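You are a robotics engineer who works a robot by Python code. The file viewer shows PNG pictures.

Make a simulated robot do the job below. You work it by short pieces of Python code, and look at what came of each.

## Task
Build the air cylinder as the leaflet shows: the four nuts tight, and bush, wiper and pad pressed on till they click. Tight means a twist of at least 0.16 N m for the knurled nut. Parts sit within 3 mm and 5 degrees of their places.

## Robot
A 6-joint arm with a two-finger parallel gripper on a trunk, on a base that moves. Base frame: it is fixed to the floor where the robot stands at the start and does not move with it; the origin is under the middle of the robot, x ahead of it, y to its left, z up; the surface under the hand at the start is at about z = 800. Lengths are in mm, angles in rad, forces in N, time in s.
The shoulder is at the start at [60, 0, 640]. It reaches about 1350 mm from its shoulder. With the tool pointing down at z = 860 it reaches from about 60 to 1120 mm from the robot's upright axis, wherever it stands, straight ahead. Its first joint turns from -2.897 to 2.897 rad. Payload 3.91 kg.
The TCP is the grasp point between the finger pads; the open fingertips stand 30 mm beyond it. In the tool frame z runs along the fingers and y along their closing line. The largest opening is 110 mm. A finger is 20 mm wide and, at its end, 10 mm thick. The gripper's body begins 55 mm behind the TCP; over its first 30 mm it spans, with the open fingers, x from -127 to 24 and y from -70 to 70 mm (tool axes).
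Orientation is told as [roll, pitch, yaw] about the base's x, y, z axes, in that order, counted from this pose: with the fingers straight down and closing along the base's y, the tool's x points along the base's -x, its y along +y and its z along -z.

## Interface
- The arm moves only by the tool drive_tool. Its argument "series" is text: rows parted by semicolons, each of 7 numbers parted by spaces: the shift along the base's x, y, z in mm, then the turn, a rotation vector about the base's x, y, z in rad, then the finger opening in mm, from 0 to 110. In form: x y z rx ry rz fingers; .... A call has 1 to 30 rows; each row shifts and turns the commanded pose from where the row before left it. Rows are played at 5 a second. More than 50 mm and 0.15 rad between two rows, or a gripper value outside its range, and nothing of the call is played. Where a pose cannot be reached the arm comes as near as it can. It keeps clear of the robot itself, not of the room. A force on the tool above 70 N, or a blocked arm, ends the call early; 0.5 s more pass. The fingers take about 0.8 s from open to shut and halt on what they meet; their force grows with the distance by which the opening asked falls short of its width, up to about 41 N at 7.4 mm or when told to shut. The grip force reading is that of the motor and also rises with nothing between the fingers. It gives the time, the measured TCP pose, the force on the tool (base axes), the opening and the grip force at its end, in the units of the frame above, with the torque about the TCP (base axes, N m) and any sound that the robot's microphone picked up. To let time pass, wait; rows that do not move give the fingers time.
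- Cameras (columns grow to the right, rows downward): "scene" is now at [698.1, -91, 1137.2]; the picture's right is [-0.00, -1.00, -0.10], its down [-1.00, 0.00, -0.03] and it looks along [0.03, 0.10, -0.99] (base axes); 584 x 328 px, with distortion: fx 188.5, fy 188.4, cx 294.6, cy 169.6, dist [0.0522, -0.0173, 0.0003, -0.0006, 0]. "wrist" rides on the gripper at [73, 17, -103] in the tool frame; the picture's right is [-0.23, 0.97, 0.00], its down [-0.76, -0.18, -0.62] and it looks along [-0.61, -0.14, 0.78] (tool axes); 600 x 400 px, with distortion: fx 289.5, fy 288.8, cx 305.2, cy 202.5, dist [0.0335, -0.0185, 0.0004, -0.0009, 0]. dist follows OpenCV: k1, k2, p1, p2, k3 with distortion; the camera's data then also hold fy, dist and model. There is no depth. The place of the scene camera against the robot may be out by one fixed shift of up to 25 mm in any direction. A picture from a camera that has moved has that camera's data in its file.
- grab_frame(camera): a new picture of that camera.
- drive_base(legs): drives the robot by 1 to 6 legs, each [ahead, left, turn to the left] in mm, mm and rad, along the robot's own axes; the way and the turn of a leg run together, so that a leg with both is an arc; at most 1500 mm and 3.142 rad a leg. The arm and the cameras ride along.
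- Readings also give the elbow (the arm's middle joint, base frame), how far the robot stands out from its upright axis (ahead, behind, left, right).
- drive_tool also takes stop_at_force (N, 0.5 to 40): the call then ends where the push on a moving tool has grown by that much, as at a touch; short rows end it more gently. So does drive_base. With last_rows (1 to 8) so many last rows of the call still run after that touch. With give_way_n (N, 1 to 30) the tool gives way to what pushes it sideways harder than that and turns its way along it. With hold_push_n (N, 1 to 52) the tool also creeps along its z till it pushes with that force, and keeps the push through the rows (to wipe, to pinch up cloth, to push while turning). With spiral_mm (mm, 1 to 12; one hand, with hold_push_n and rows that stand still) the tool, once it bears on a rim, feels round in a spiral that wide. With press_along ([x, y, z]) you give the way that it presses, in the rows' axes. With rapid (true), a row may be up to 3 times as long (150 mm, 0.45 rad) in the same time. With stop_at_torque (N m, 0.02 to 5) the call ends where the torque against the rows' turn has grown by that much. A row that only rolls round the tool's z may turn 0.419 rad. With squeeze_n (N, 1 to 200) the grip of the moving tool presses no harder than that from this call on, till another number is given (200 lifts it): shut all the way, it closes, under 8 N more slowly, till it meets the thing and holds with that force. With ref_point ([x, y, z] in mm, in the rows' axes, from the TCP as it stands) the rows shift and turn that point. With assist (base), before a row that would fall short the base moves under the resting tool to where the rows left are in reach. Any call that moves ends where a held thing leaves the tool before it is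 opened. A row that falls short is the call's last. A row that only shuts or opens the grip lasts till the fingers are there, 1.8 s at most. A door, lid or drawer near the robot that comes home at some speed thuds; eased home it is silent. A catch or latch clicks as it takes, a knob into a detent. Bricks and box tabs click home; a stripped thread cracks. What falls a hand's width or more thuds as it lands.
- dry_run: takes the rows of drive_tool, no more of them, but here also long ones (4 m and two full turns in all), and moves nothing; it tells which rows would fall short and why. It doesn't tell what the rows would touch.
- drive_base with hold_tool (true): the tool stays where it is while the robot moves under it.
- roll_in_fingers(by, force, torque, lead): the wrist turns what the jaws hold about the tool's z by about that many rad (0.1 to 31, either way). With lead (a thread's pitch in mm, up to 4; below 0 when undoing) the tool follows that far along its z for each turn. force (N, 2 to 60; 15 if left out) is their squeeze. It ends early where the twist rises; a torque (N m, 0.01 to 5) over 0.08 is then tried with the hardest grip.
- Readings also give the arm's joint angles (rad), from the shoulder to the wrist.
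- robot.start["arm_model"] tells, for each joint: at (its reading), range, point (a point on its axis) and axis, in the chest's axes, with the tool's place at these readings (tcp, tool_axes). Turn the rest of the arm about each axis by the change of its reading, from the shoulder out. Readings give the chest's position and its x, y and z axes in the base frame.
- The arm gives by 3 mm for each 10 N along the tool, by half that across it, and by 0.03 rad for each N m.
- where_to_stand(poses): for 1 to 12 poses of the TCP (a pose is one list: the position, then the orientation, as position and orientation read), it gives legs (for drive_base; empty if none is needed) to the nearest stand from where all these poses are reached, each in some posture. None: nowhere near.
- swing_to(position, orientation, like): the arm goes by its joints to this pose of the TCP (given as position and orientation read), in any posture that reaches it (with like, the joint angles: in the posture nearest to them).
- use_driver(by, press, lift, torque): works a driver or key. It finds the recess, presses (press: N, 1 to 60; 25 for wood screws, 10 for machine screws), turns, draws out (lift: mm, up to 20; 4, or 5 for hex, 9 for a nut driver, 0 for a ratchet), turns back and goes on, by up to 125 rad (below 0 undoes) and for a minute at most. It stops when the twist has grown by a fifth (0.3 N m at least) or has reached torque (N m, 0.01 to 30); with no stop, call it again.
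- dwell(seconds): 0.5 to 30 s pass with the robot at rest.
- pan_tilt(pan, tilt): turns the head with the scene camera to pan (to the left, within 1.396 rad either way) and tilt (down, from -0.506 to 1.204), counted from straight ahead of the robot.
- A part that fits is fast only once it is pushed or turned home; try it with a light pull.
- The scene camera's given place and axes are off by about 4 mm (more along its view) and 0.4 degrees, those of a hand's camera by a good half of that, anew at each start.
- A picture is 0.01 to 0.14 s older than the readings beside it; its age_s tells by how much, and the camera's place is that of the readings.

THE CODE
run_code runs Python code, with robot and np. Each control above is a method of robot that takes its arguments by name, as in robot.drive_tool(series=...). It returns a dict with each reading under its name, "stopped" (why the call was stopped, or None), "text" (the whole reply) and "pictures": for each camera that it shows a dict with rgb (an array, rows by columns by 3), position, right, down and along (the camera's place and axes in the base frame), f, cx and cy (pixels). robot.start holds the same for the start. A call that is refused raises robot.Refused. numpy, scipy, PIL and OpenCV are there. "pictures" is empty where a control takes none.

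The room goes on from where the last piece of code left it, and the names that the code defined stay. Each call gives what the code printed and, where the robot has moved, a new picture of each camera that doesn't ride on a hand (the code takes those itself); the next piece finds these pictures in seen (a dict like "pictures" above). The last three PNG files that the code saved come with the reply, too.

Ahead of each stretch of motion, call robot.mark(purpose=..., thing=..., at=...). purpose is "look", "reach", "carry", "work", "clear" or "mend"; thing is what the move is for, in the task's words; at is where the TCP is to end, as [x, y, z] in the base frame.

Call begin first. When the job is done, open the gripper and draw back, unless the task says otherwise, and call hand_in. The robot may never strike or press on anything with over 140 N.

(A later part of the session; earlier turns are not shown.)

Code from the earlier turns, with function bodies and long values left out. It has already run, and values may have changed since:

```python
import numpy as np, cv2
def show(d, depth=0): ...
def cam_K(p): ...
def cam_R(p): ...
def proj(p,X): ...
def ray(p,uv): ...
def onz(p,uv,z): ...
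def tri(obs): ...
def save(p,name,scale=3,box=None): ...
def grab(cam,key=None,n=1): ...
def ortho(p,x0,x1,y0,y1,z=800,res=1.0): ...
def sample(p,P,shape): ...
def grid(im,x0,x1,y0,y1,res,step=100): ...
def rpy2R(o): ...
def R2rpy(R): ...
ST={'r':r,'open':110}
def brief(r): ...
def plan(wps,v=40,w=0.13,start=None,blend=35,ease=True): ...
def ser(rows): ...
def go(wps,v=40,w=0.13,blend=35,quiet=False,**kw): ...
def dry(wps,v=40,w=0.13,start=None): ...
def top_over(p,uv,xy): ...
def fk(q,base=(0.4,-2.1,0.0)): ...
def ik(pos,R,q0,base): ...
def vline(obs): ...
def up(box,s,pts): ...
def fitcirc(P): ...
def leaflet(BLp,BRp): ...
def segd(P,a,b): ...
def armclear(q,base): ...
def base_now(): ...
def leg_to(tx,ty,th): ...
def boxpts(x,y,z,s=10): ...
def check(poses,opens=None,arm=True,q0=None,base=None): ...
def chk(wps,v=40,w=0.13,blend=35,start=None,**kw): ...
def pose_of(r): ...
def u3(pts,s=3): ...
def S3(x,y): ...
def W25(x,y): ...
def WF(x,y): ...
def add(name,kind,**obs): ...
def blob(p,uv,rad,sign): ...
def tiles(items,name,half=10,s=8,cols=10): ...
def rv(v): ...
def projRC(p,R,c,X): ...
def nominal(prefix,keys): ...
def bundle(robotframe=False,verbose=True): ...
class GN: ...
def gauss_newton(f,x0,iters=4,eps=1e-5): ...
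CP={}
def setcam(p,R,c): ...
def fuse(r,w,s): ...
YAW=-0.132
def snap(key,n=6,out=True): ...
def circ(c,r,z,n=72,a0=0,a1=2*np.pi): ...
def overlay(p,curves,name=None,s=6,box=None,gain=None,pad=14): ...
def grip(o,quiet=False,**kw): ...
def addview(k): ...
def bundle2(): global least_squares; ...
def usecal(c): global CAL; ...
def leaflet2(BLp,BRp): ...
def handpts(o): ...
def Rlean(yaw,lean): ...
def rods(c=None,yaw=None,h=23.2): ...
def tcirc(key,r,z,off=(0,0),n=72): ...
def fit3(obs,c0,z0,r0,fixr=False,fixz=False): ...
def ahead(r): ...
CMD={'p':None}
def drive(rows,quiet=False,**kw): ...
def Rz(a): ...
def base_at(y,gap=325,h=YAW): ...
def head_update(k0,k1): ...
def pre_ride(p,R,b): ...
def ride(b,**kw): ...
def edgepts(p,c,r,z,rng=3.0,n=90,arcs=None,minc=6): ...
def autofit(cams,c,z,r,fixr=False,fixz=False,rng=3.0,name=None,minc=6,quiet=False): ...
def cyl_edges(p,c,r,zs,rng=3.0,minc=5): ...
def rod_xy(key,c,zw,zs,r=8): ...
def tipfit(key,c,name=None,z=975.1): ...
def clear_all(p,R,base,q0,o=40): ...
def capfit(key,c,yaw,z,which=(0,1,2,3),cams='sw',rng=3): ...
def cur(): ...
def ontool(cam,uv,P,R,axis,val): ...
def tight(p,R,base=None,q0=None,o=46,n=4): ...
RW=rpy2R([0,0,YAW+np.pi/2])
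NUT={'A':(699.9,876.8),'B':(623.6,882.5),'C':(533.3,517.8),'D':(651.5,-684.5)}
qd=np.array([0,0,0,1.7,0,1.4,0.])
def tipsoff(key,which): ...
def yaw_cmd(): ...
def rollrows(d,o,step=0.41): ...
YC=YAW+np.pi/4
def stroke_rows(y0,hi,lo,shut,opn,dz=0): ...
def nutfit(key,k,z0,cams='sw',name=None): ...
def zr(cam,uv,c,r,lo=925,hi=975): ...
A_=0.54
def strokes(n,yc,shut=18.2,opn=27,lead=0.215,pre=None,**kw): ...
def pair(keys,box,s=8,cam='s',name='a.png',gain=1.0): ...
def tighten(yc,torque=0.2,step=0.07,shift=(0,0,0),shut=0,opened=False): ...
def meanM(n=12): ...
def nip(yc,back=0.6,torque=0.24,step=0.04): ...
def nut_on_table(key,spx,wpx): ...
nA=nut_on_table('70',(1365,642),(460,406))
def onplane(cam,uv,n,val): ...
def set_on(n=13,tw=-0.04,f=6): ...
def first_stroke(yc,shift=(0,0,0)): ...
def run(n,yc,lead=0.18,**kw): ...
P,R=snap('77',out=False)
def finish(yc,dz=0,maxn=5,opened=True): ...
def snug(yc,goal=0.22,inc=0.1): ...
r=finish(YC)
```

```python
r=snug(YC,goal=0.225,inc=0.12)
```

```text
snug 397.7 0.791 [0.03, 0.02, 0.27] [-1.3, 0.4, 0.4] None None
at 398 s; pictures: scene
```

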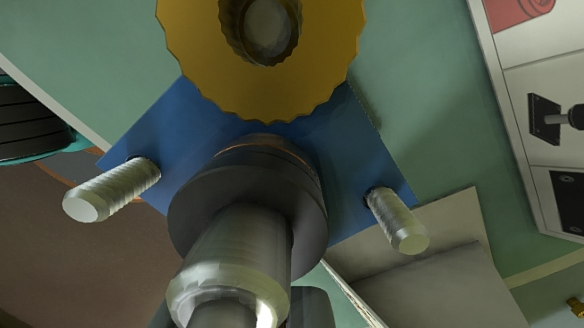

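```python
YC2=YAW-np.pi/4
def lean_pose(xyz,yaw,lean,depth=24.5):
    R_=rpy2R([0,lean,yaw]); return np.array(xyz)-R_[:,2]*depth, R_
for y_ in [-550,-650,-750,-850]:
    bs=base_at(y_,322)
    for yaw,lean in [(YAW,0.0),(YAW,0.25),(YAW,0.35),(YAW,0.45),(YAW-0.3,0.35),(YAW+0.3,0.35)]:
        p_,R_=lean_pose([*NUT['D'],816],yaw,lean)
        print(y_,round(yaw-YAW,2),lean,tight(p_,R_,base=bs,q0=qd,o=30,n=3))
for y_ in [-750,-400,-23]:
    bs=base_at(y_,322)
    for k in (1,2):
        p_,R_=lean_pose([*rods()[k],955],YC2,0.35)
        q,e,d=tight(p_,R_,base=bs,q0=qd,o=30,n=9); print('place',y_,k,q,e,[x_ for x_ in d if x_[0]!='fing-cyl'][:3])
```

```text
-550 0.0 0.0 (array([ 0.09,  0.06,  0.  ,  1.94,  0.  ,  1.15, -0.09]), 0.0, [('fore-air', -3), ('cam-air', 85), ('wrist-air', 88)])
-550 0.0 0.25 (array([ 0.08,  0.15,  0.  ,  1.84, -0.02,  1.4 , -0.07]), 0.0, [('fore-air', 11), ('head-table', 64), ('palm-table', 87)])
-550 0.0 0.35 (array([ 0.08,  0.19,  0.  ,  1.8 , -0.03,  1.5 , -0.07]), 0.0, [('fore-air', 15), ('head-table', 51), ('head-wall', 77)])
-550 0.0 0.45 (array([ 0.07,  0.23,  0.  ,  1.77, -0.03,  1.59, -0.07]), 0.0, [('fore-air', 16), ('head-table', 37), ('head-wall', 65)])
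-550 -0.3 0.35 (array([0.11, 0.19, 0.  , 1.81, 0.06, 1.49, 0.17]), 0.0, [('fore-air', 14), ('head-table', 51), ('head-wall', 73)])
-550 0.3 0.35 (array([ 0.04,  0.18,  0.  ,  1.81, -0.12,  1.48, -0.31]), 0.0, [('fore-air', 13), ('head-table', 51), ('head-wall', 73)])
-650 0.0 0.0 (array([-0.08,  0.06,  0.  ,  1.94,  0.  ,  1.15,  0.08]), 0.0, [('fore-air', -2), ('cam-air', 85), ('wrist-air', 88)])
-650 0.0 0.25 (array([-0.08,  0.15,  0.  ,  1.84,  0.02,  1.4 ,  0.07]), 0.0, [('fore-air', 13), ('head-table', 64), ('palm-table', 87)])
-650 0.0 0.35 (array([-0.07,  0.19,  0.  ,  1.8 ,  0.03,  1.5 ,  0.07]), 0.0, [('fore-air', 16), ('head-table', 51), ('head-wall', 77)])
-650 0.0 0.45 (array([-0.07,  0.23,  0.  ,  1.77,  0.03,  1.59,  0.06]), 0.0, [('fore-air', 18), ('head-table', 37), ('head-wall', 65)])
-650 -0.3 0.35 (array([-0.04,  0.18,  0.  ,  1.81,  0.12,  1.48,  0.31]), 0.0, [('fore-air', 16), ('head-table', 51), ('head-wall', 73)])
-650 0.3 0.35 (array([-0.11,  0.19,  0.  ,  1.81, -0.07,  1.49, -0.18]), 0.0, [('fore-air', 14), ('head-table', 51), ('head-wall', 73)])
-750 0.0 0.0 (array([-0.25,  0.09,  0.  ,  1.91,  0.  ,  1.15,  0.25]), 0.0, [('fore-air', -1), ('cam-air', 85), ('wrist-air', 88)])
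-750 0.0 0.25 (array([-0.23,  0.18,  0.  ,  1.81,  0.06,  1.4 ,  0.21]), 0.0, [('fore-air', 14), ('head-table', 64), ('palm-table', 87)])
-750 0.0 0.35 (array([-0.22,  0.22,  0.  ,  1.77,  0.08,  1.5 ,  0.2 ]), 0.0, [('fore-air', 17), ('head-table', 51), ('head-wall', 77)])
-750 0.0 0.45 (array([-0.21,  0.25,  0.  ,  1.74,  0.09,  1.59,  0.19]), 0.0, [('fore-air', 19), ('head-table', 37), ('head-wall', 65)])
-750 -0.3 0.35 (array([-0.19,  0.2 ,  0.  ,  1.79,  0.16,  1.47,  0.44]), 0.0, [('fore-air', 17), ('head-table', 51), ('head-wall', 73)])
-750 0.3 0.35 (array([-0.25,  0.22,  0.  ,  1.77, -0.02,  1.51, -0.04]), 0.0, [('fore-air', 16), ('head-table', 51), ('head-wall', 73)])
-850 0.0 0.0 (array([-0.4 ,  0.14,  0.  ,  1.85,  0.  ,  1.16,  0.4 ]), 0.0, [('fore-air', 1), ('cam-air', 85), ('wrist-air', 88)])
-850 0.0 0.25 (array([-0.37,  0.23,  0.  ,  1.75,  0.09,  1.41,  0.34]), 0.0, [('fore-air', 16), ('head-table', 64), ('palm-table', 87)])
-850 0.0 0.35 (array([-0.36,  0.26,  0.  ,  1.71,  0.12,  1.5 ,  0.33]), 0.0, [('fore-air', 19), ('head-table', 51), ('head-wall', 77)])
-850 0.0 0.45 (array([-0.35,  0.3 ,  0.  ,  1.68,  0.15,  1.6 ,  0.32]), 0.0, [('fore-air', 20), ('head-table', 37), ('head-wall', 65)])
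-850 -0.3 0.35 (array([-0.33,  0.24,  0.  ,  1.73,  0.21,  1.46,  0.57]), 0.0, [('fore-air', 18), ('head-table', 51), ('head-wall', 73)])
-850 0.3 0.35 (array([-0.39,  0.27,  0.  ,  1.7 ,  0.03,  1.52,  0.08]), 0.0, [('fore-air', 17), ('head-table', 51), ('head-wall', 73)])
place -750 1 [-0.83  0.26  0.    1.45  0.36  1.42  1.57] 0.0 [('head-air', 37), ('wrist-air', 64), ('palm-cyl', 73)]
place -750 2 [-0.92  0.27  0.    1.43  0.35  1.4   1.65] 0.0 [('head-cyl', 49), ('palm-cyl', 49), ('head-air', 56)]
place -400 1 [-0.38 -0.08  0.    1.86  0.32  1.52  1.12] 0.0 [('head-air', 37), ('wrist-air', 64), ('palm-cyl', 73)]
place -400 2 [-0.49 -0.12  0.    1.89  0.34  1.48  1.23] 0.0 [('head-cyl', 49), ('palm-cyl', 49), ('head-air', 56)]
place -23 1 [ 0.35 -0.09  0.    1.87  0.15  1.69  0.43] 0.0 [('head-air', 37), ('wrist-air', 64), ('palm-cyl', 73)]
place -23 2 [ 0.29 -0.19  0.    1.96  0.17  1.69  0.49] 0.0 [('head-cyl', 49), ('palm-cyl', 49), ('head-air', 56)]
at 398 s; pictures: none, as the robot has not moved
```

```python
pp,Rp=cur()
ST['open']=29
wps=[([pp[0],pp[1],1040],Rp,30),([530,200,1040],RW,34),([545,560,1040],RW,34),([680,845,960],RW,34),([nA[0],nA[1]-0.8,880],RW,34)]
rows=chk(wps,v=49.5,blend=30)
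ST['open']=0
if len(rows)<=30:
    robot.mark(purpose="clear",thing="knurled nut",at=[float(pp[0]),float(pp[1]),1040])
    grip(29,quiet=True)
    robot.mark(purpose="reach",thing="knurled nut",at=[700,876,843])
    r=go(wps,v=49.5,blend=30)
    P,R=snap('78')
```

```text
28 rows
close: {'fing-srod': (50, 18), 'fing-cyl': (18, 0), 'palm-srod': (58, 19)} ik err 0.0 q end [-1.07  0.58  0.    1.13  0.    1.44 -0.51]
t 405.0 pos [698.8, 875.1, 882.2] ori [-0.002, 0.004, 1.447] F [0.8, -0.6, 0.3] M [0.0, -0.01, 0.0] w 34.4 g 0.0 stop None
    joint angles: [-1.075, 0.571, 0.0, 1.122, -0.005, 1.445, -0.508]
    joints allow a turn about the tool's z of: [3.491, -2.443]
    actual-cmd [-1.2 -0.3  2.2] [-0.0042 -0.0015  0.0082]
fused [699.53 875.23 881.85] [-0.0019  0.0052  1.447 ]
at 405 s; pictures: scene, s.png, w.png
```

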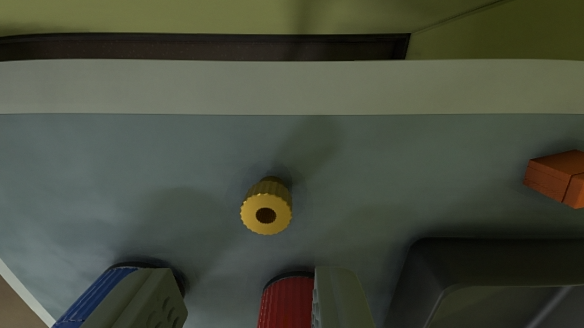

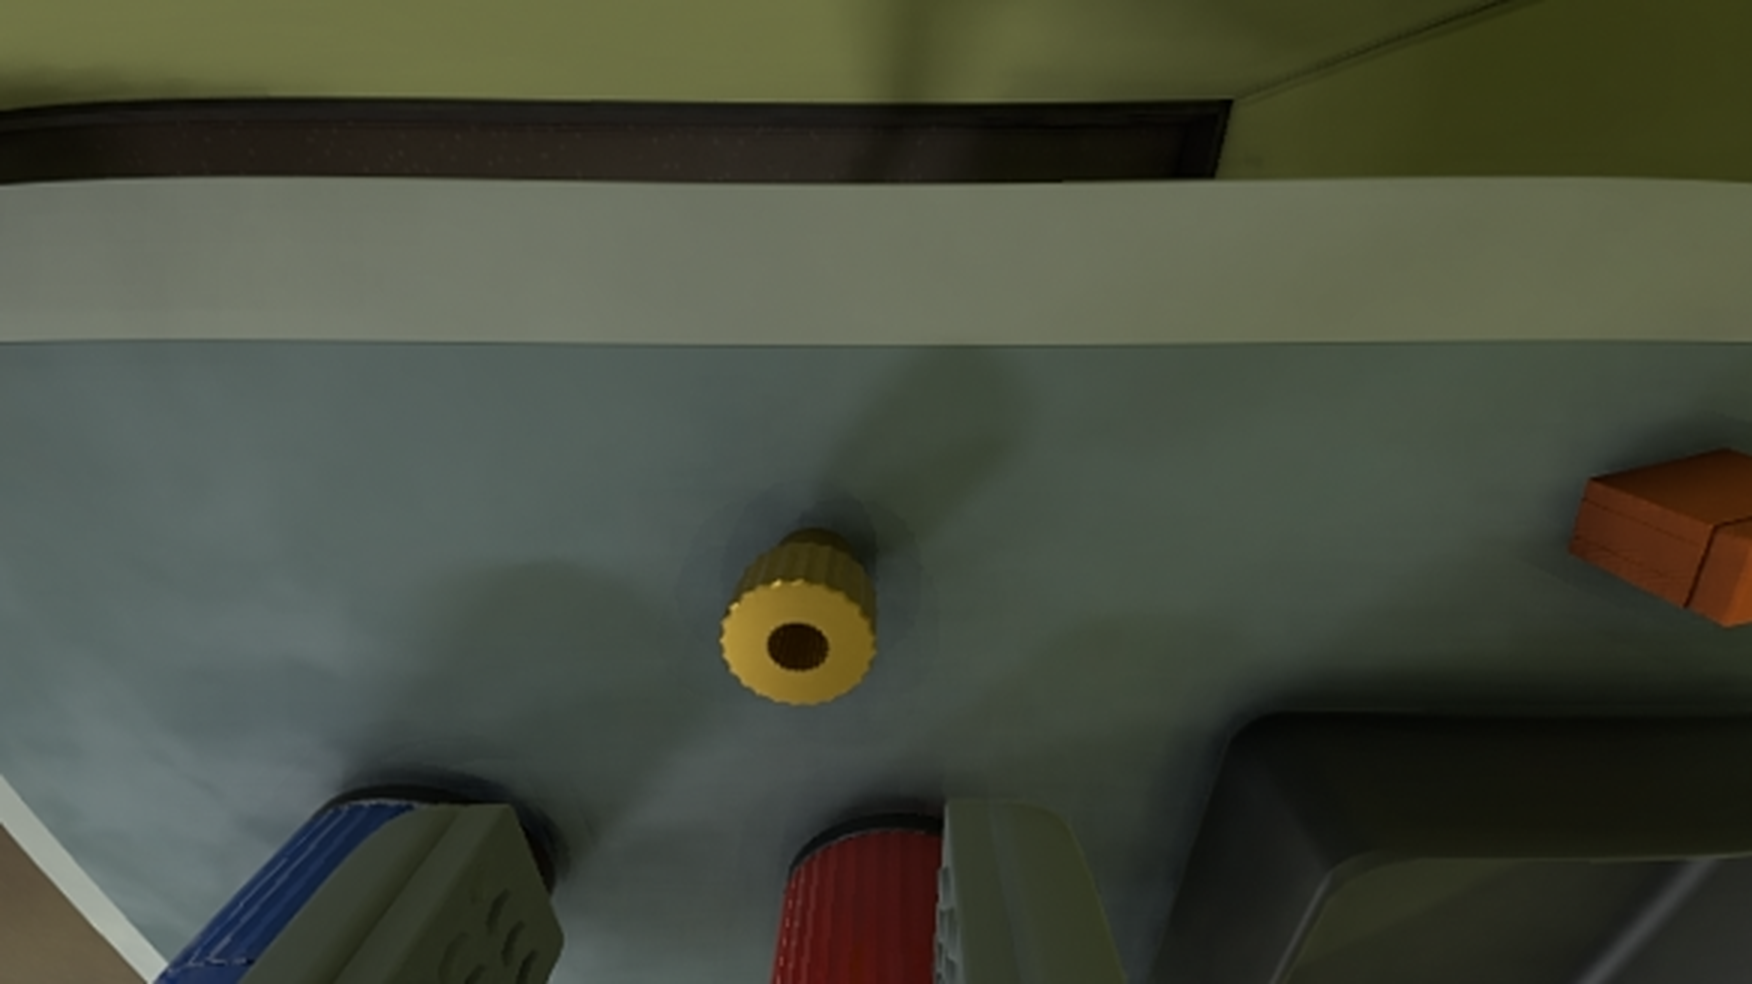

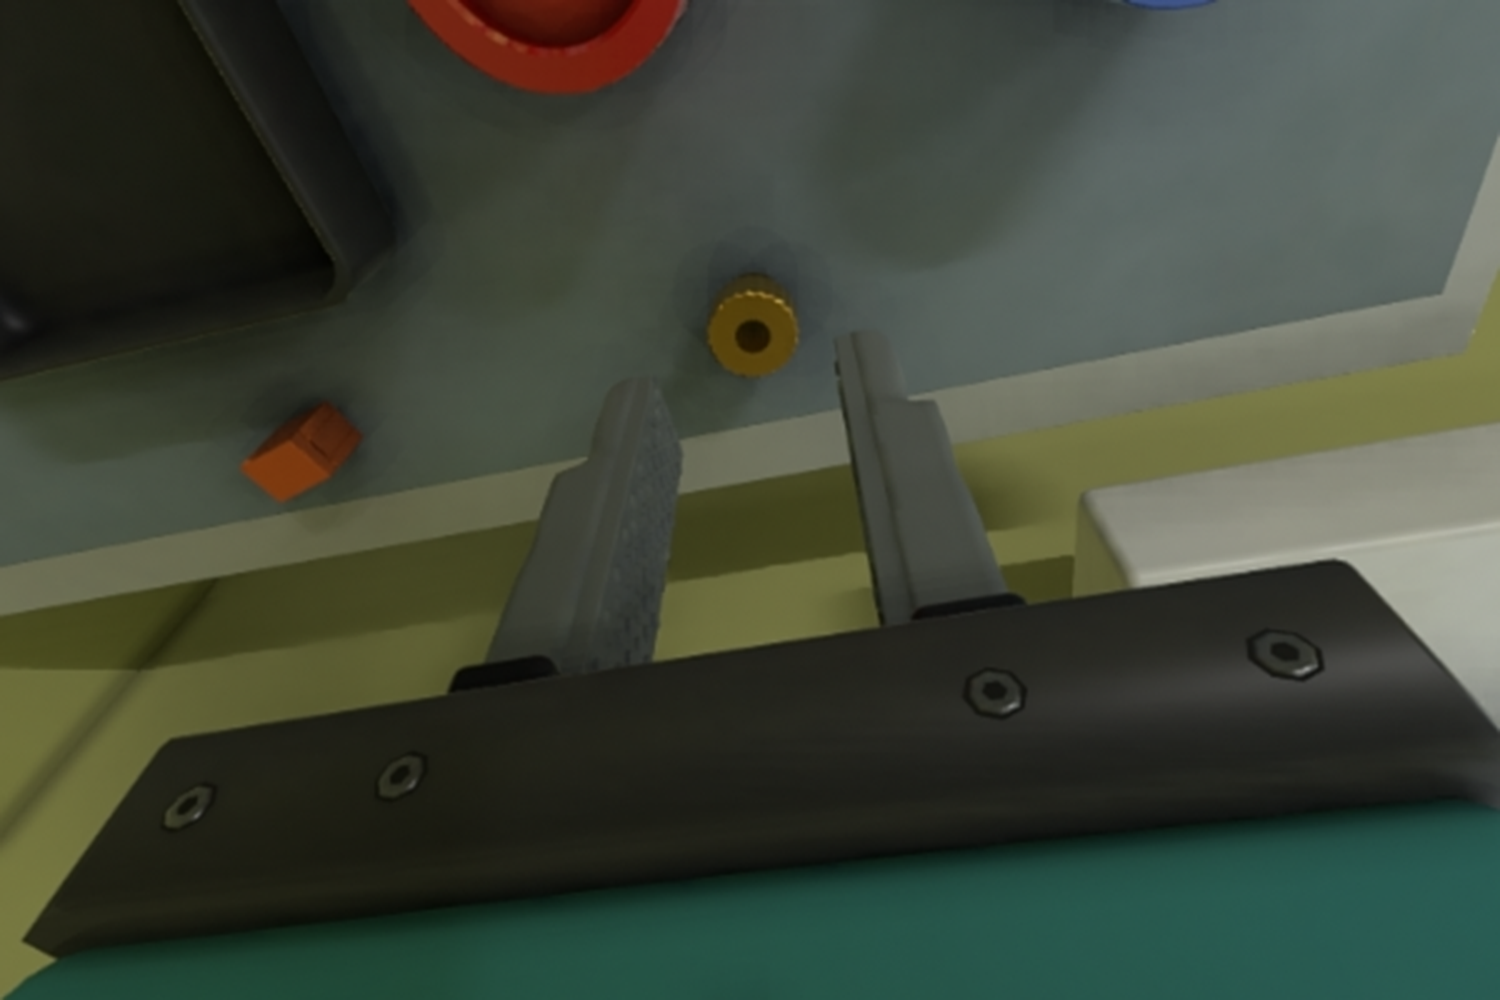

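```python
nA=nut_on_table('78',(798,647),(752,336))
e_=P-CMD['p']; print(e_)
r=go([([nA[0]+0.3,nA[1]-0.5,842.0],RW,28)],v=22)
P,R=snap('79',out=False); print(P,R2rpy(R))
b=autofit([('w79',None)],nA[:2],821.7,4.15,fixz=True,name=None,rng=2); print(R.T@(np.array([b[0],b[1],800])-P))
```

```text
fit [700.3  875.61 821.77   4.16] med 0.06 [90, 90]
[-0.41941095 -0.14575733  1.85090589]
t 406.6 pos [701.6, 874.6, 843.5] ori [0.001, 0.009, 1.448] F [0.1, 0.4, 0.1] M [0.0, 0.03, 0.01] w 28.4 g 0.1 stop None
    joint angles: [-1.073, 0.581, 0.0, 1.176, -0.003, 1.388, -0.51]
    joints allow a turn about the tool's z of: [3.491, -2.443]
    actual-cmd [ 1.  -0.5  1.5] [-0.0088  0.0021  0.0092]
fused [701.51 874.5  844.18] [0.0016 0.0092 1.4469]
[701.51202904 874.49621931 844.17894642] [0.00158387 0.00915452 1.4468765 ]
fit [700.33 875.31 821.7    4.17] med 0.03 [90]
[-1.06717537  1.20750338 44.17299589]
at 407 s; pictures: scene
```

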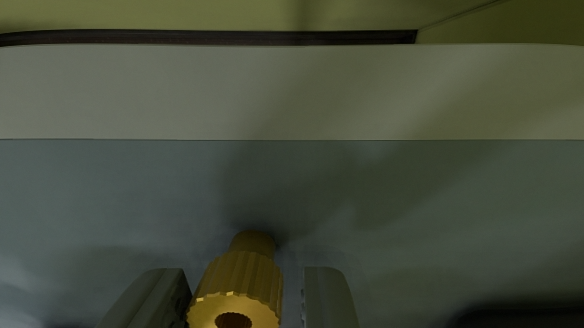

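```python
r=drive([[-0.5,0.3,0,0,0,0,28],[0,0,0,0,0,0,0]],squeeze_n=25)
P,R=snap('80',out=False); print(P,R2rpy(R))
b=autofit([('w80',None)],b[:2],821.7,4.15,fixz=True,name=None,rng=2); HB=R.T@(np.array([b[0],b[1],800.2])-P); print(HB)
RH=rpy2R([0.001,0.003,YC2+A_-0.008])
tgt=np.array([*rods()[2],957.])+[0,-0.5,0]-RH@HB
pp,_=cur()
wps=[([pp[0]-2,pp[1]-2,930],RW,0),([540,620,1035],RW,0),([515,420,1045],rpy2R([0,0,YAW+1.35]),0),([tgt[0]-3,tgt[1]+8,1035],RH,0),(tgt,RH,0)]
rows=chk(wps,v=49.5,w=0.14,blend=25)
```

```text
t 407.2 pos [701.5, 874.9, 843.4] ori [0.001, 0.008, 1.448] F [-0.3, 0.4, 0.8] M [0.01, 0.01, -0.01] w 20.9 g 18.5 stop None
    joint angles: [-1.073, 0.581, 0.0, 1.176, -0.002, 1.386, -0.51]
    joints allow a turn about the tool's z of: [3.491, -2.443]
    actual-cmd [ 1.4 -0.5  1.4] [-0.0078  0.002   0.0092]
fused [701.4  874.79 844.05] [0.0022 0.0076 1.4469]
[701.39547414 874.79216156 844.04926258] [0.00219727 0.00762327 1.44692251]
fit [701.62 875.1  821.7    4.17] med 0.04 [90]
[-0.66322344 -0.28419767 43.8449621 ]
27 rows
close: {'fing-cyl': (19, 26)} ik err 0.0 q end [ 0.55 -0.2   0.    1.9  -0.    1.45 -0.31]
at 407 s; pictures: scene
```

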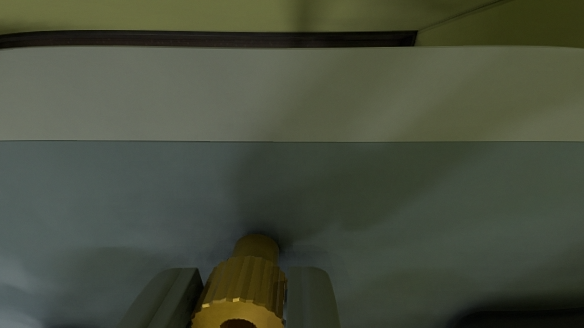

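```python
robot.mark(purpose="carry",thing="knurled nut",at=[float(tgt[0]),float(tgt[1]),983])
r=go(wps,v=49.5,w=0.14,blend=25)
P,R=snap('81'); 
nt=P+R@(HB-[0,0,21.5]); f_=autofit([('w81',None)],nt[:2],nt[2],4.15,fixz=True,rng=2); print(nt)
nb=P+R@HB; print(nb, rods()[2])
cs=[circ(rods()[2],2.9,950.3),circ(rods()[2],4,949.2),circ(rods()[2],4,940),circ(nb[:2],7.5,nb[2]),circ(nb[:2],10.75,nb[2]+10.5)]
overlay(CP['s81'],cs,'a.png',None)
```

```text
t 413.7 pos [525.2, -158.5, 1005.7] ori [-0.002, 0.01, -0.378] F [-0.2, -0.7, 0.0] M [-0.05, -0.03, -0.04] w 20.8 g 24.3 stop None
    joint angles: [0.545, -0.208, 0.0, 1.895, -0.002, 1.461, -0.305]
    joints allow a turn about the tool's z of: [3.316, -2.618]
    actual-cmd [0.4 1.  4.9] [-0.0002  0.0076  0.0074]
fused [ 524.03 -158.74 1005.48] [-2.000e-04  1.020e-02 -3.782e-01]
fit [ 524.2  -159.06  983.13    4.16] med 0.04 [90]
[ 524.33196652 -159.16705453  983.13342484]
[ 524.12591144 -159.0890103   961.63455393] [ 525.15533963 -159.44831056]
a.png box (244, 209, 340, 328) s 9
at 414 s; pictures: scene, s.png, w.png, a.png
```

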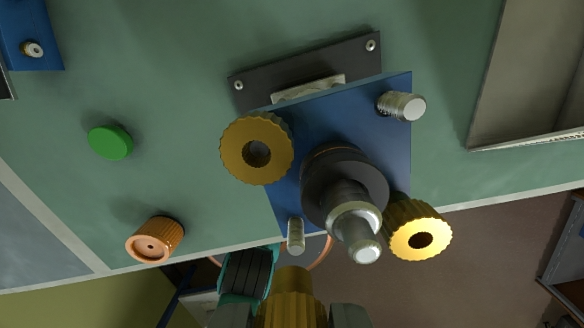

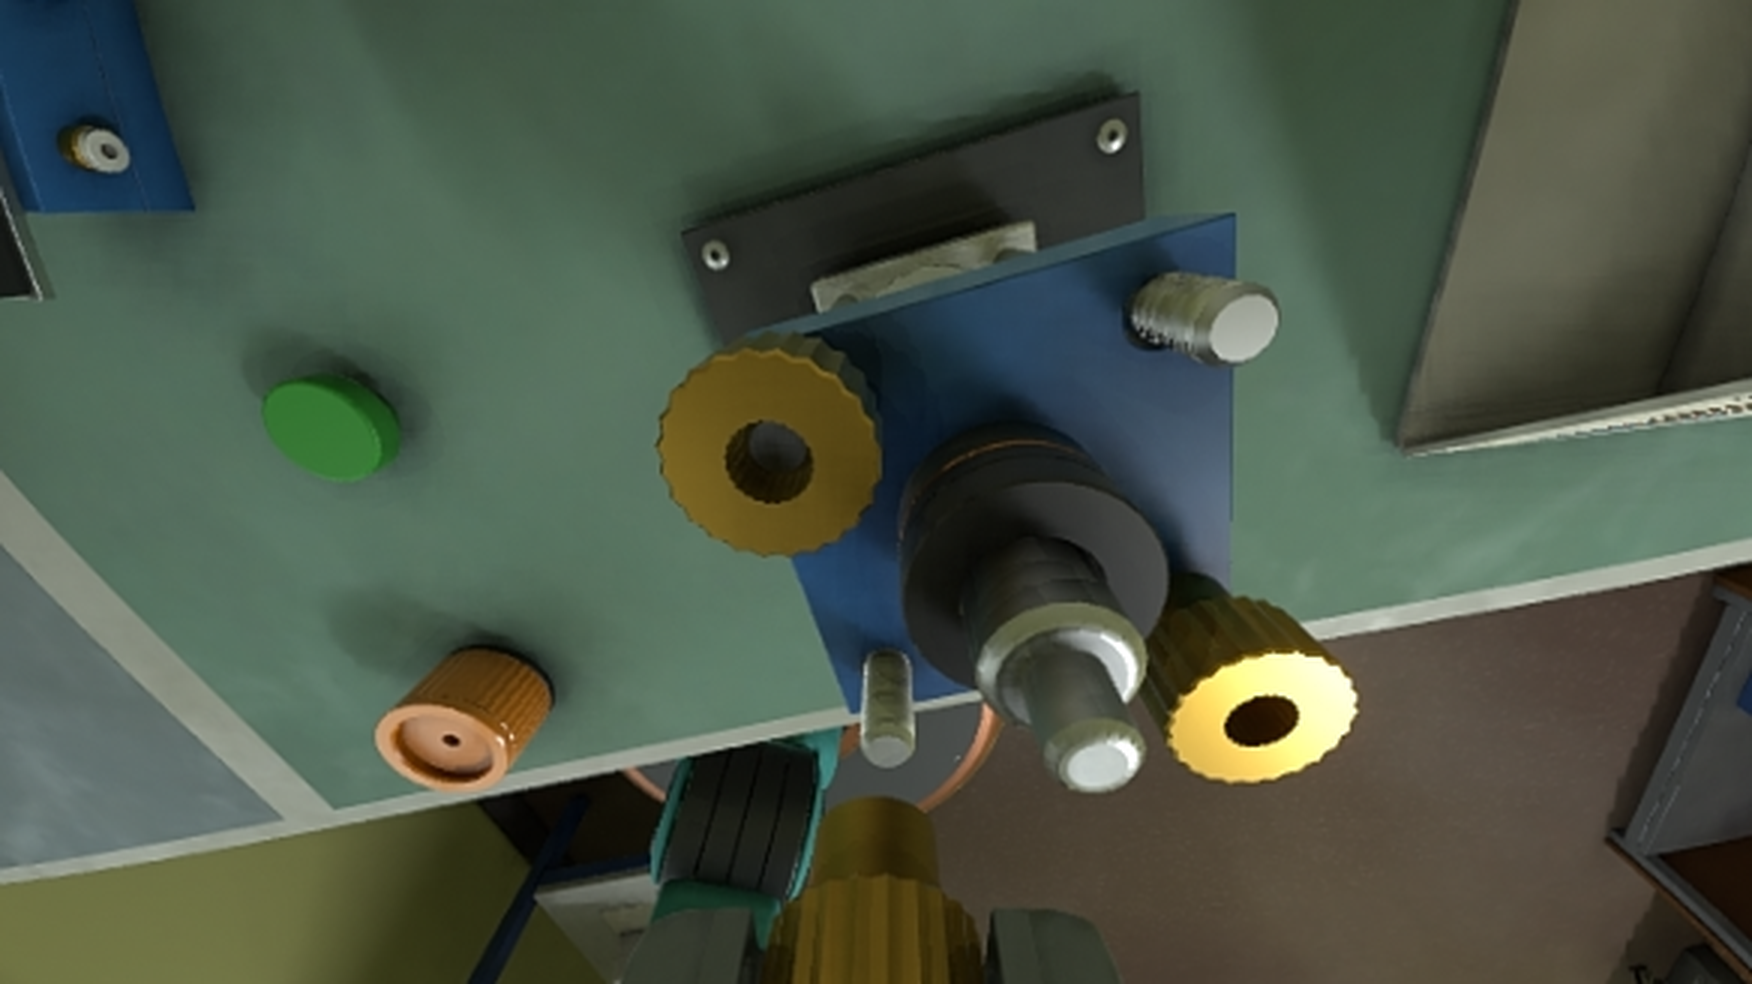

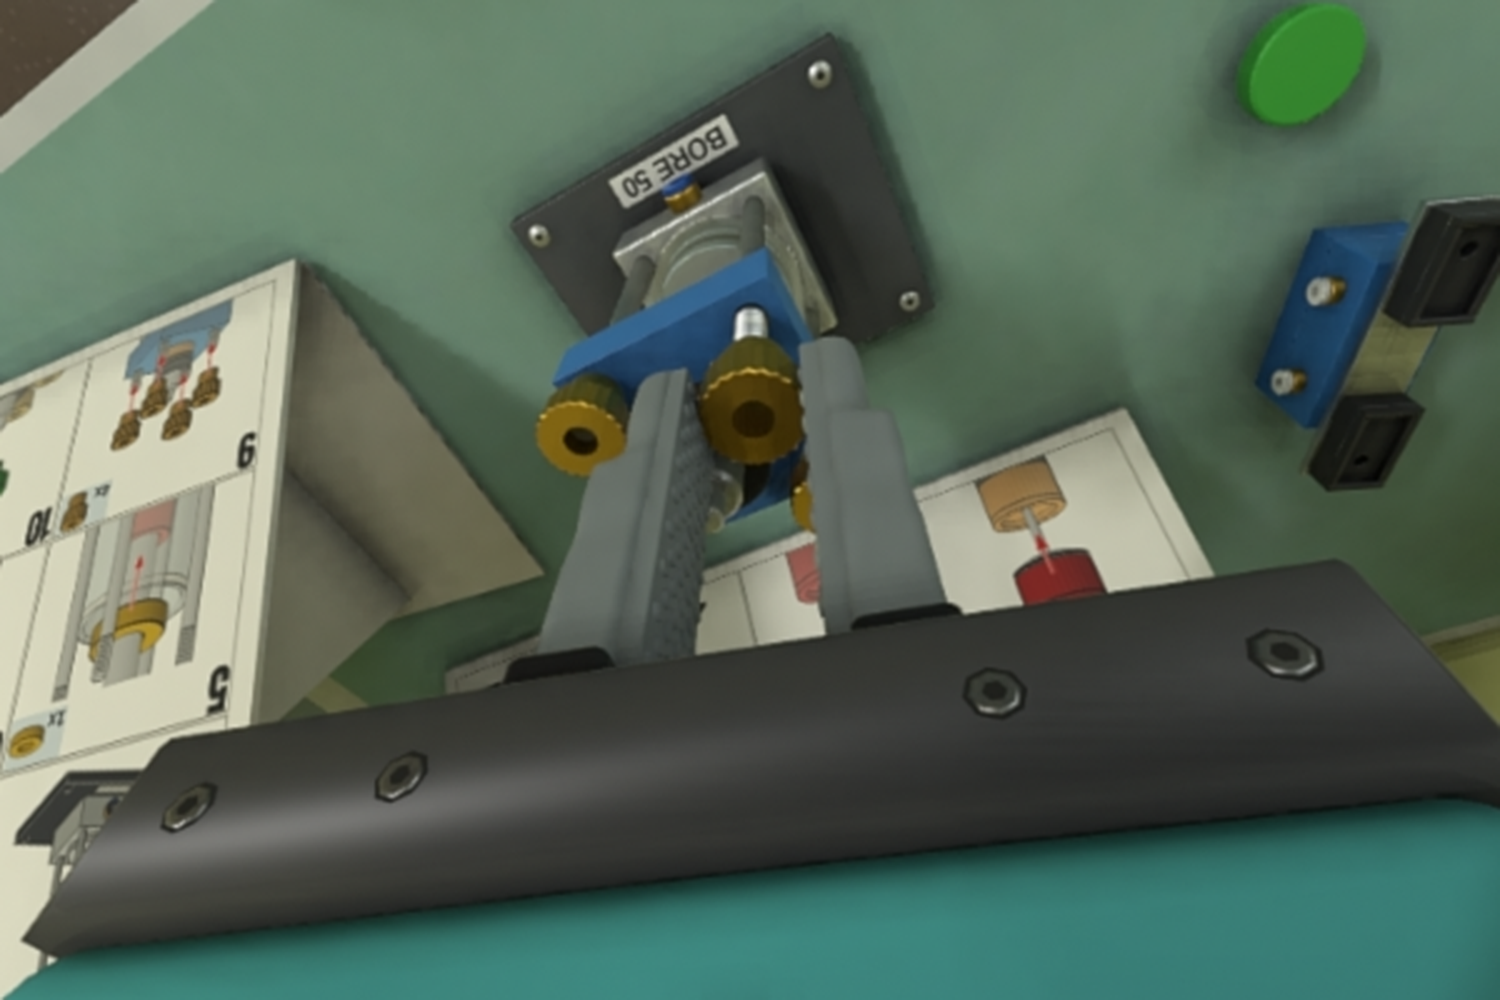

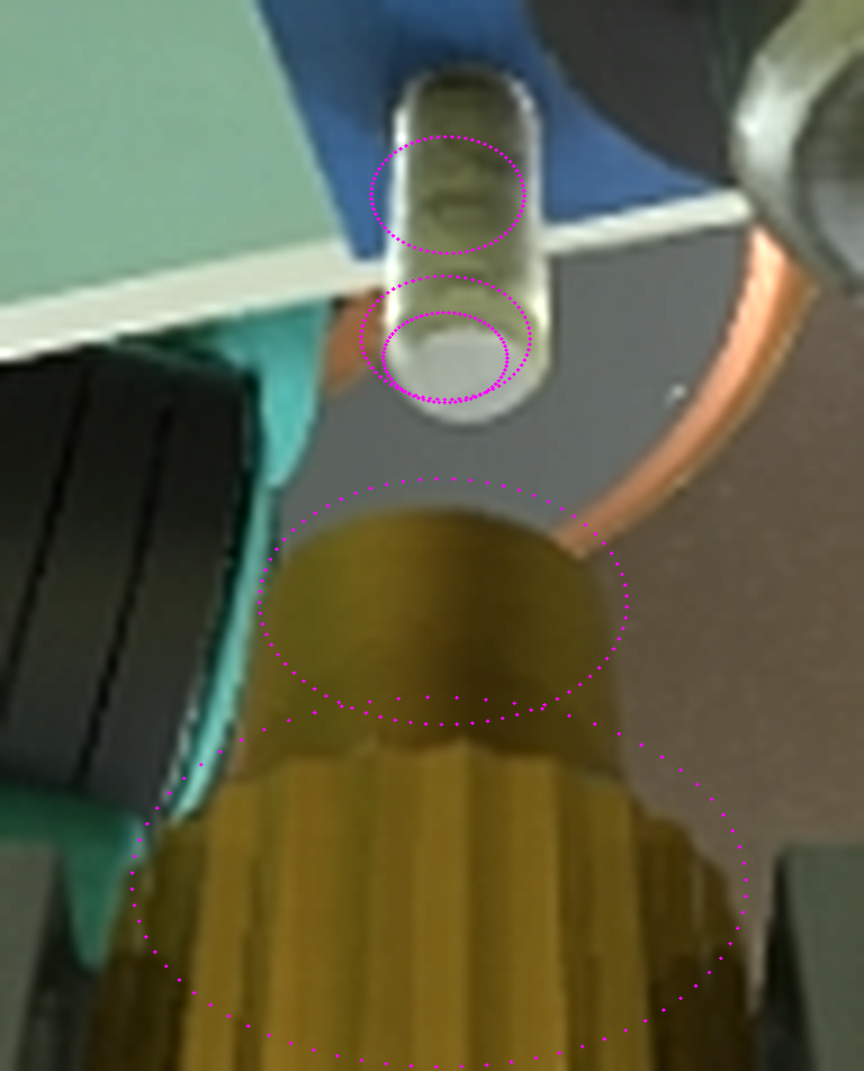

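```python
f3=nutfit('81',3,955.4); print(f3, rods()[3])
o_=tipsoff('81',[('s',2),('s',1)])
print(nutfit('81',0,955.4,cams='s'), rods()[0])
cs=[circ(rods()[2]+f3[0][:2]-rods()[3],4,z_) for z_ in (934,940)]
overlay(CP['w81'],cs,'b.png',None)
```

```text
(array([ 518.56, -206.46,  956.05]), array([-13.04, -46.36,  49.31])) [ 519.04831056 -205.44466037]
s 2 [-1.44 -0.5 ]
s 1 [-0.14  0.37]
(array([ 570.92, -166.78,  957.  ]), array([-47.04,   9.85,  48.01])) [ 571.15168944 -165.55533963]
b.png box (279, 108, 320, 152) s 14
at 414 s; pictures: b.png
```

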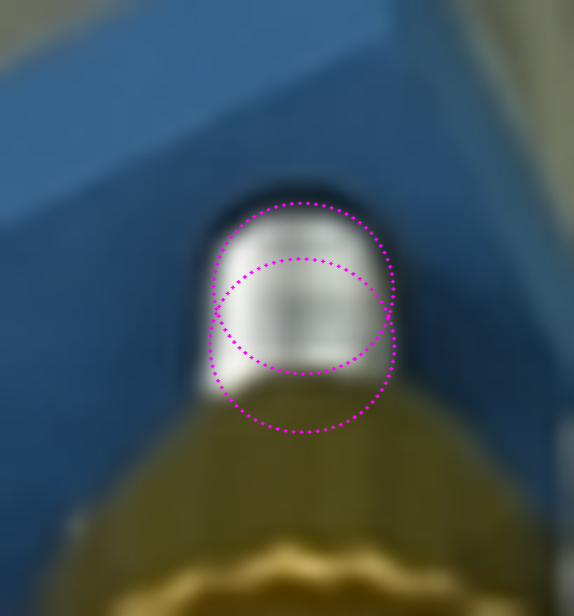

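```python
r=drive([[0.6,-1.1,-2,0,0,0,0],[0,0,-2,0,0,0,0],[0,0,-1.3,0,0,0,0]],stop_at_force=4)
P,R=snap('82',out=False); nb=P+R@(HB+[0.3,0.15,0]); print(nb,R2rpy(R))
f3=nutfit('82',3,955.4); off=f3[0][:2]-rods()[3]; print(f3,off)
cs=[circ(rods()[2]+off,4,949.2),circ(rods()[2]+off,4,940),circ(rods()[2]+off,4,934),circ(nb[:2],7.5,nb[2])]
overlay(CP['s82'],cs,'a.png',None); overlay(CP['w82'],cs,'b.png',None)
print('nut-rod',nb[:2]-rods()[2]-off)
```

```text
t 414.6 pos [526.0, -159.7, 999.0] ori [-0.002, 0.01, -0.378] F [0.6, 0.5, 0.1] M [-0.03, 0.01, 0.01] w 20.8 g 24.3 stop None
    joint angles: [0.546, -0.204, 0.0, 1.904, -0.002, 1.45, -0.305]
    joints allow a turn about the tool's z of: [3.316, -2.618]
    actual-cmd [0.6 0.9 3.5] [-0.0002  0.0076  0.0074]
fused [ 525.6  -159.42  998.62] [-0.0005  0.0102 -0.3779]
[ 525.46697128 -159.53232074  954.77320703] [-0.00049768  0.01018068 -0.37786056]
(array([ 519.18, -206.17,  955.21]), array([-11.72, -45.8 ,  43.31])) [ 0.13168944 -0.72533963]
a.png box (257, 213, 326, 303) s 12
b.png box (273, 110, 329, 172) s 14
nut-rod [0.17994221 0.64132945]
at 415 s; pictures: scene, a.png, b.png
```

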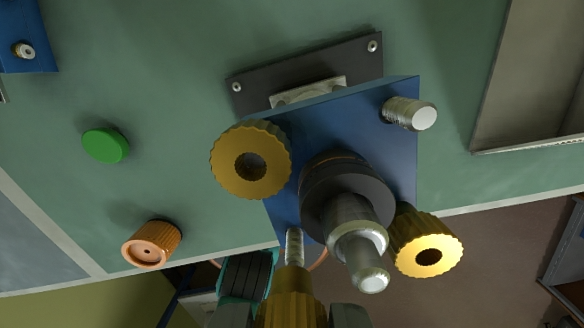

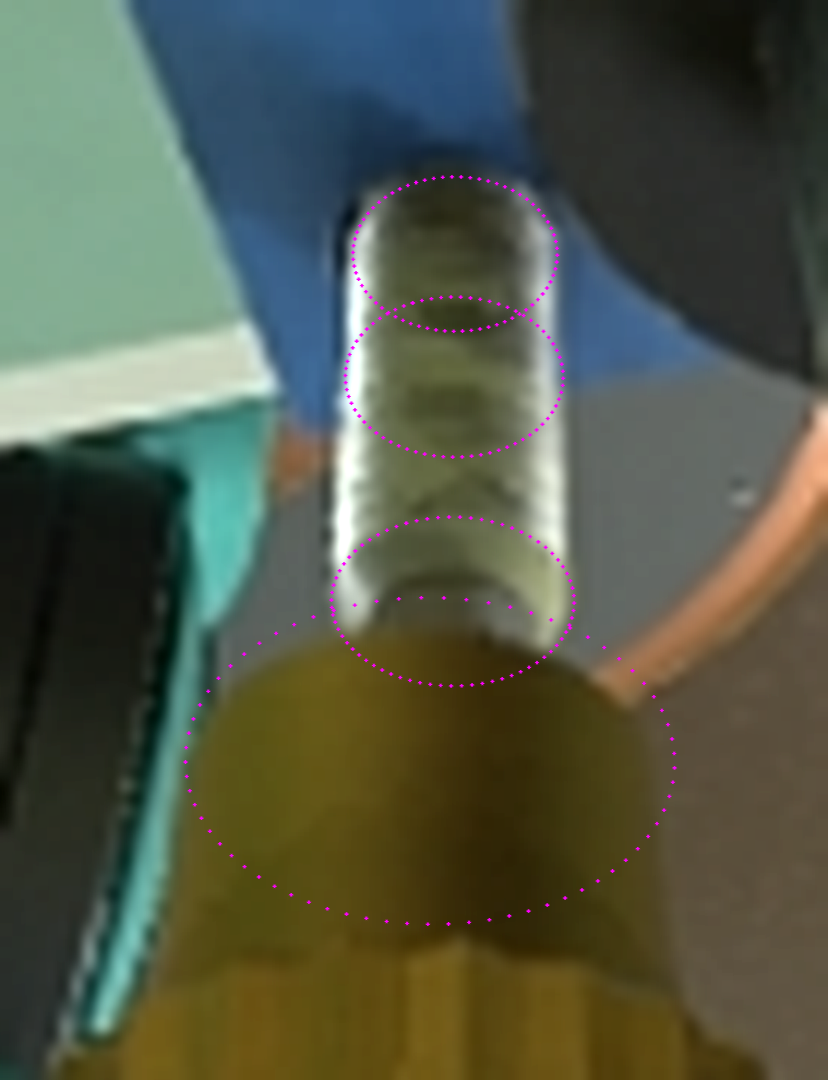

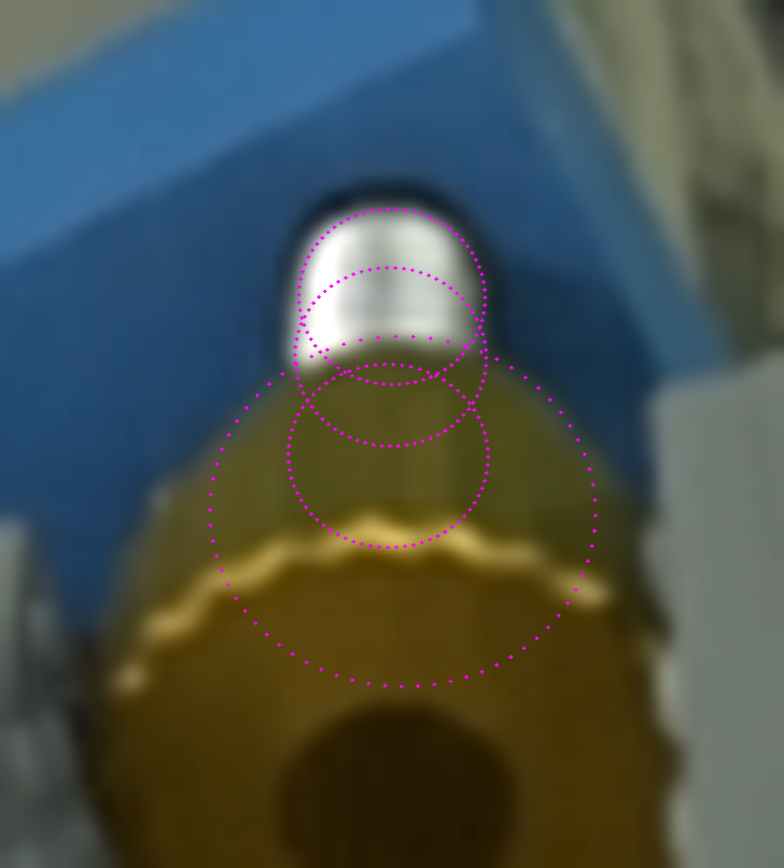

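```python
def set_on(pre,n=14,tw=-0.04,f=6):
    p_,R_=cur(); d=np.sum(pre,0)[:3] if len(pre) else np.zeros(3)
    r=drive(list(pre)+[[0,0,-1.0,0,0,tw,0]]*n,stop_at_force=f)
    if CMD['p'] is None:
        CMD['p']=np.array([p_[0]+d[0],p_[1]+d[1],r['position'][2]]); CMD['R']=Rz(r['orientation'][2]-R2rpy(R_)[2])@R_
    return r
r=set_on([[-0.2,-0.7,-1,0,0,0,0],[0,0,-1.2,0,0,0,0]],n=15)
P,R=snap('83',out=False); print(P+R@HB,R2rpy(R))
save(CP['w83'],'w.png',6,(210,90,390,220))
```

```text
t 418.5 pos [526.0, -160.9, 982.6] ori [0.006, 0.011, -0.884] F [3.1, 1.4, 1.0] M [-0.01, 0.01, -0.03] w 20.6 g 23.5 stop stopped in row 17: the force on the tool changed by as much as was asked; the commanded pose now lies on the row's line, as far along as the tool got
    joint angles: [0.555, -0.201, 0.0, 1.93, 0.01, 1.419, 0.19]
    joints allow a turn about the tool's z of: [2.793, -3.142]
    stopped in row 17: the force on the tool changed by as much as was asked; the commanded pose now lies on the row's line, as far along as the tool got
fused [ 525.59 -160.45  982.24] [ 0.0067  0.0114 -0.8843]
[ 525.69806699 -160.56714319  938.38907571] [ 0.00674218  0.01139958 -0.88427035]
at 418 s; pictures: scene, w.png
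```

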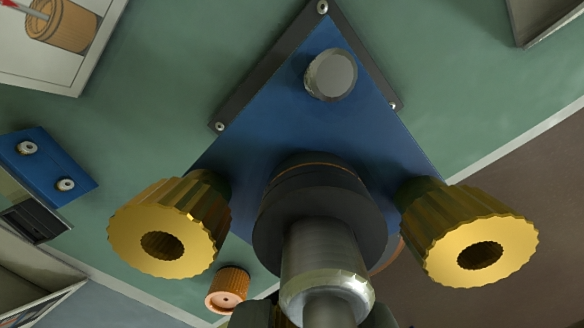

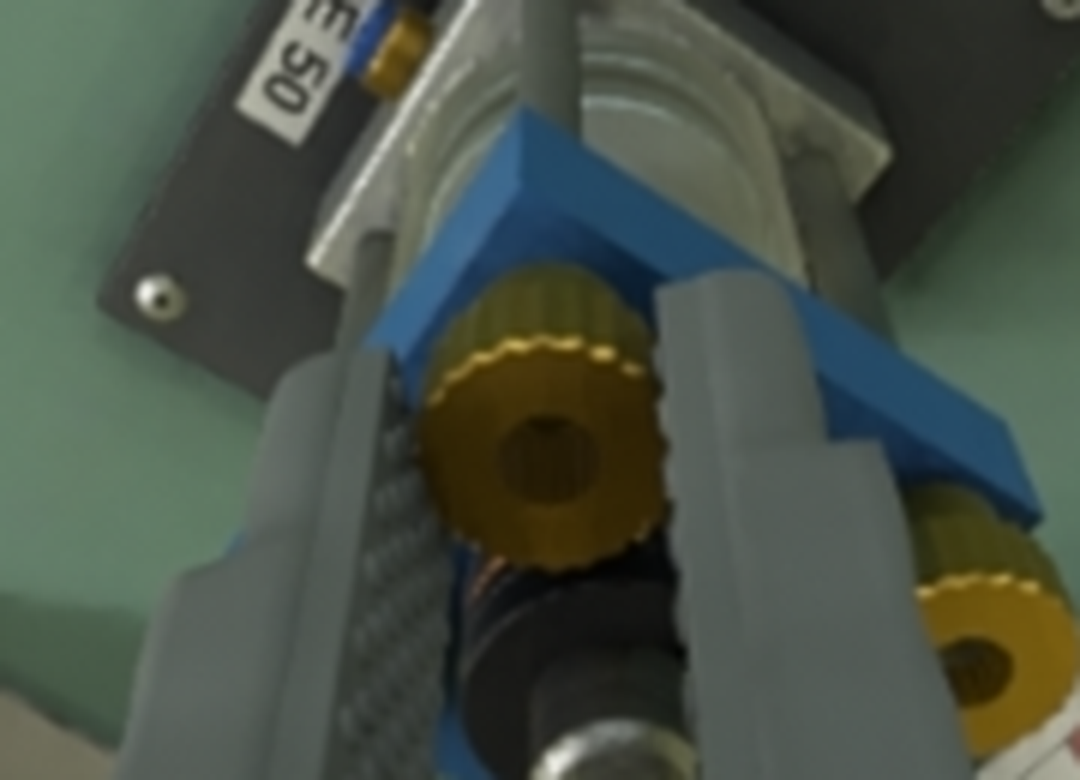

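```python
robot.mark(purpose="work",thing="knurled nut",at=[525.4,-160.2,977.5])
r=first_stroke(YC2,(0.2,-0.1,-0.5)); print(r['stopped'])
if not r['stopped']:
    r=run(6,YC2)
P,R=snap('84',out=False); print(P,R2rpy(R),CMD['p']); print(nutfit('84',2,959.7,cams='w'), nutfit('84',3,955.4))
save(CP['w84'],'w.png',6,(210,90,390,220))
```

```text
None
3 427.8 [524.0, -160.2, 981.5] [0.006, 0.014, -0.377] [0.0, 0.4, 0.0] [0.01, 0.0, -0.03] 27.3 None None
6 435.2 [523.6, -160.7, 979.8] [0.008, 0.013, -0.377] [0.6, 0.7, 0.3] [0.04, -0.01, 0.0] 27.3 None None
fused [ 523.98 -160.07  979.86] [ 0.0081  0.0125 -0.3767]
[ 523.98281997 -160.07062576  979.86077239] [ 0.00808535  0.01247235 -0.37670269] [ 525.35300966 -161.42571279  981.02      ]
(array([ 524.77, -159.98,  958.65]), array([-0.97,  0.2 , 21.2 ])) (array([ 518.36, -205.5 ,  955.6 ]), array([-11.79, -44.5 ,  23.76]))
at 435 s; pictures: scene, w.png
```

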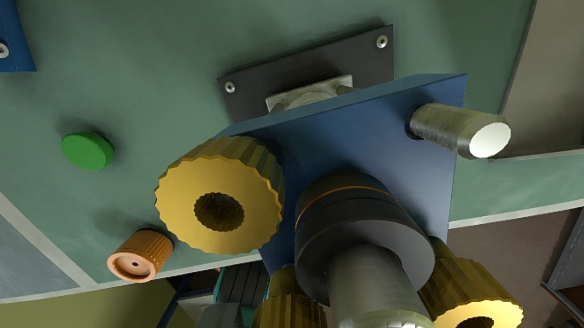

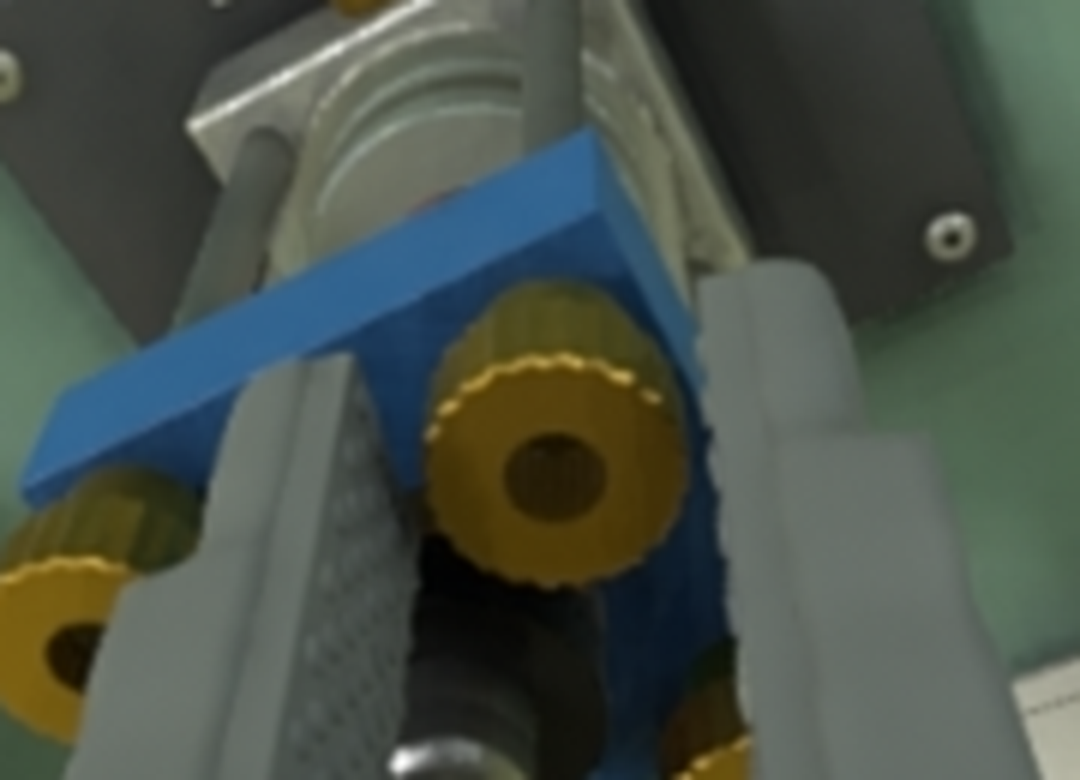

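```python
tilt=Rz(-0.377)@np.array([0.008,0.0125,0]); print(tilt)
R_keep=CMD['R'].copy()
r=drive([[0.4,0,0,-0.75*tilt[0],-0.75*tilt[1],0,27]],quiet=True)
CMD['R']=rpy2R([0.001,0.002,yaw_cmd()])
r=run(21,YC2,lead=0.17)
P,R=snap('85',out=False); print(P,R2rpy(R),CMD['p']); print(nutfit('85',2,955.7,cams='w'), nutfit('85',3,955.4))
save(CP['w85'],'w.png',6,(210,90,390,220))
```

```text
[0.01203985 0.0086771  0.        ]
3 443.0 [526.2, -161.1, 980.6] [0.0, 0.004, -0.375] [-0.1, 0.0, 0.3] [0.01, 0.05, 0.0] 27.3 None None
6 450.3 [526.4, -161.9, 977.5] [0.002, 0.003, -0.374] [0.3, 0.9, 0.4] [0.03, -0.05, -0.03] 26.7 None None
9 457.7 [525.7, -161.4, 978.4] [-0.001, -0.001, -0.379] [0.3, 0.1, 0.6] [0.01, 0.0, 0.03] 26.6 None None
12 464.8 [527.0, -161.4, 976.0] [-0.002, 0.003, -0.376] [0.0, 0.4, -0.6] [0.01, 0.01, 0.01] 27.0 None None
15 472.4 [524.0, -161.1, 975.9] [-0.001, -0.002, -0.378] [-0.2, -0.1, 0.1] [-0.01, -0.01, 0.0] 27.0 None None
18 479.5 [526.4, -160.6, 974.5] [-0.004, 0.003, -0.38] [-1.1, -0.3, -0.1] [-0.01, -0.01, -0.03] 27.0 None None
21 486.8 [524.6, -161.2, 974.5] [0.008, 0.002, -0.381] [-0.3, -0.2, -0.1] [0.04, 0.02, -0.03] 27.0 None None
fused [ 525.09 -161.41  974.65] [ 0.0065  0.0028 -0.3804]
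[ 525.08534549 -161.40785305  974.64781249] [ 0.00654653  0.00283656 -0.38043232] [ 525.75300966 -161.42571279  977.45      ]
(array([ 524.84, -159.71,  955.57]), array([ 0.81,  1.36, 19.09])) (array([ 519.49, -206.96,  953.75]), array([-11.78, -44.51,  20.57]))
at 487 s; pictures: scene, w.png
```

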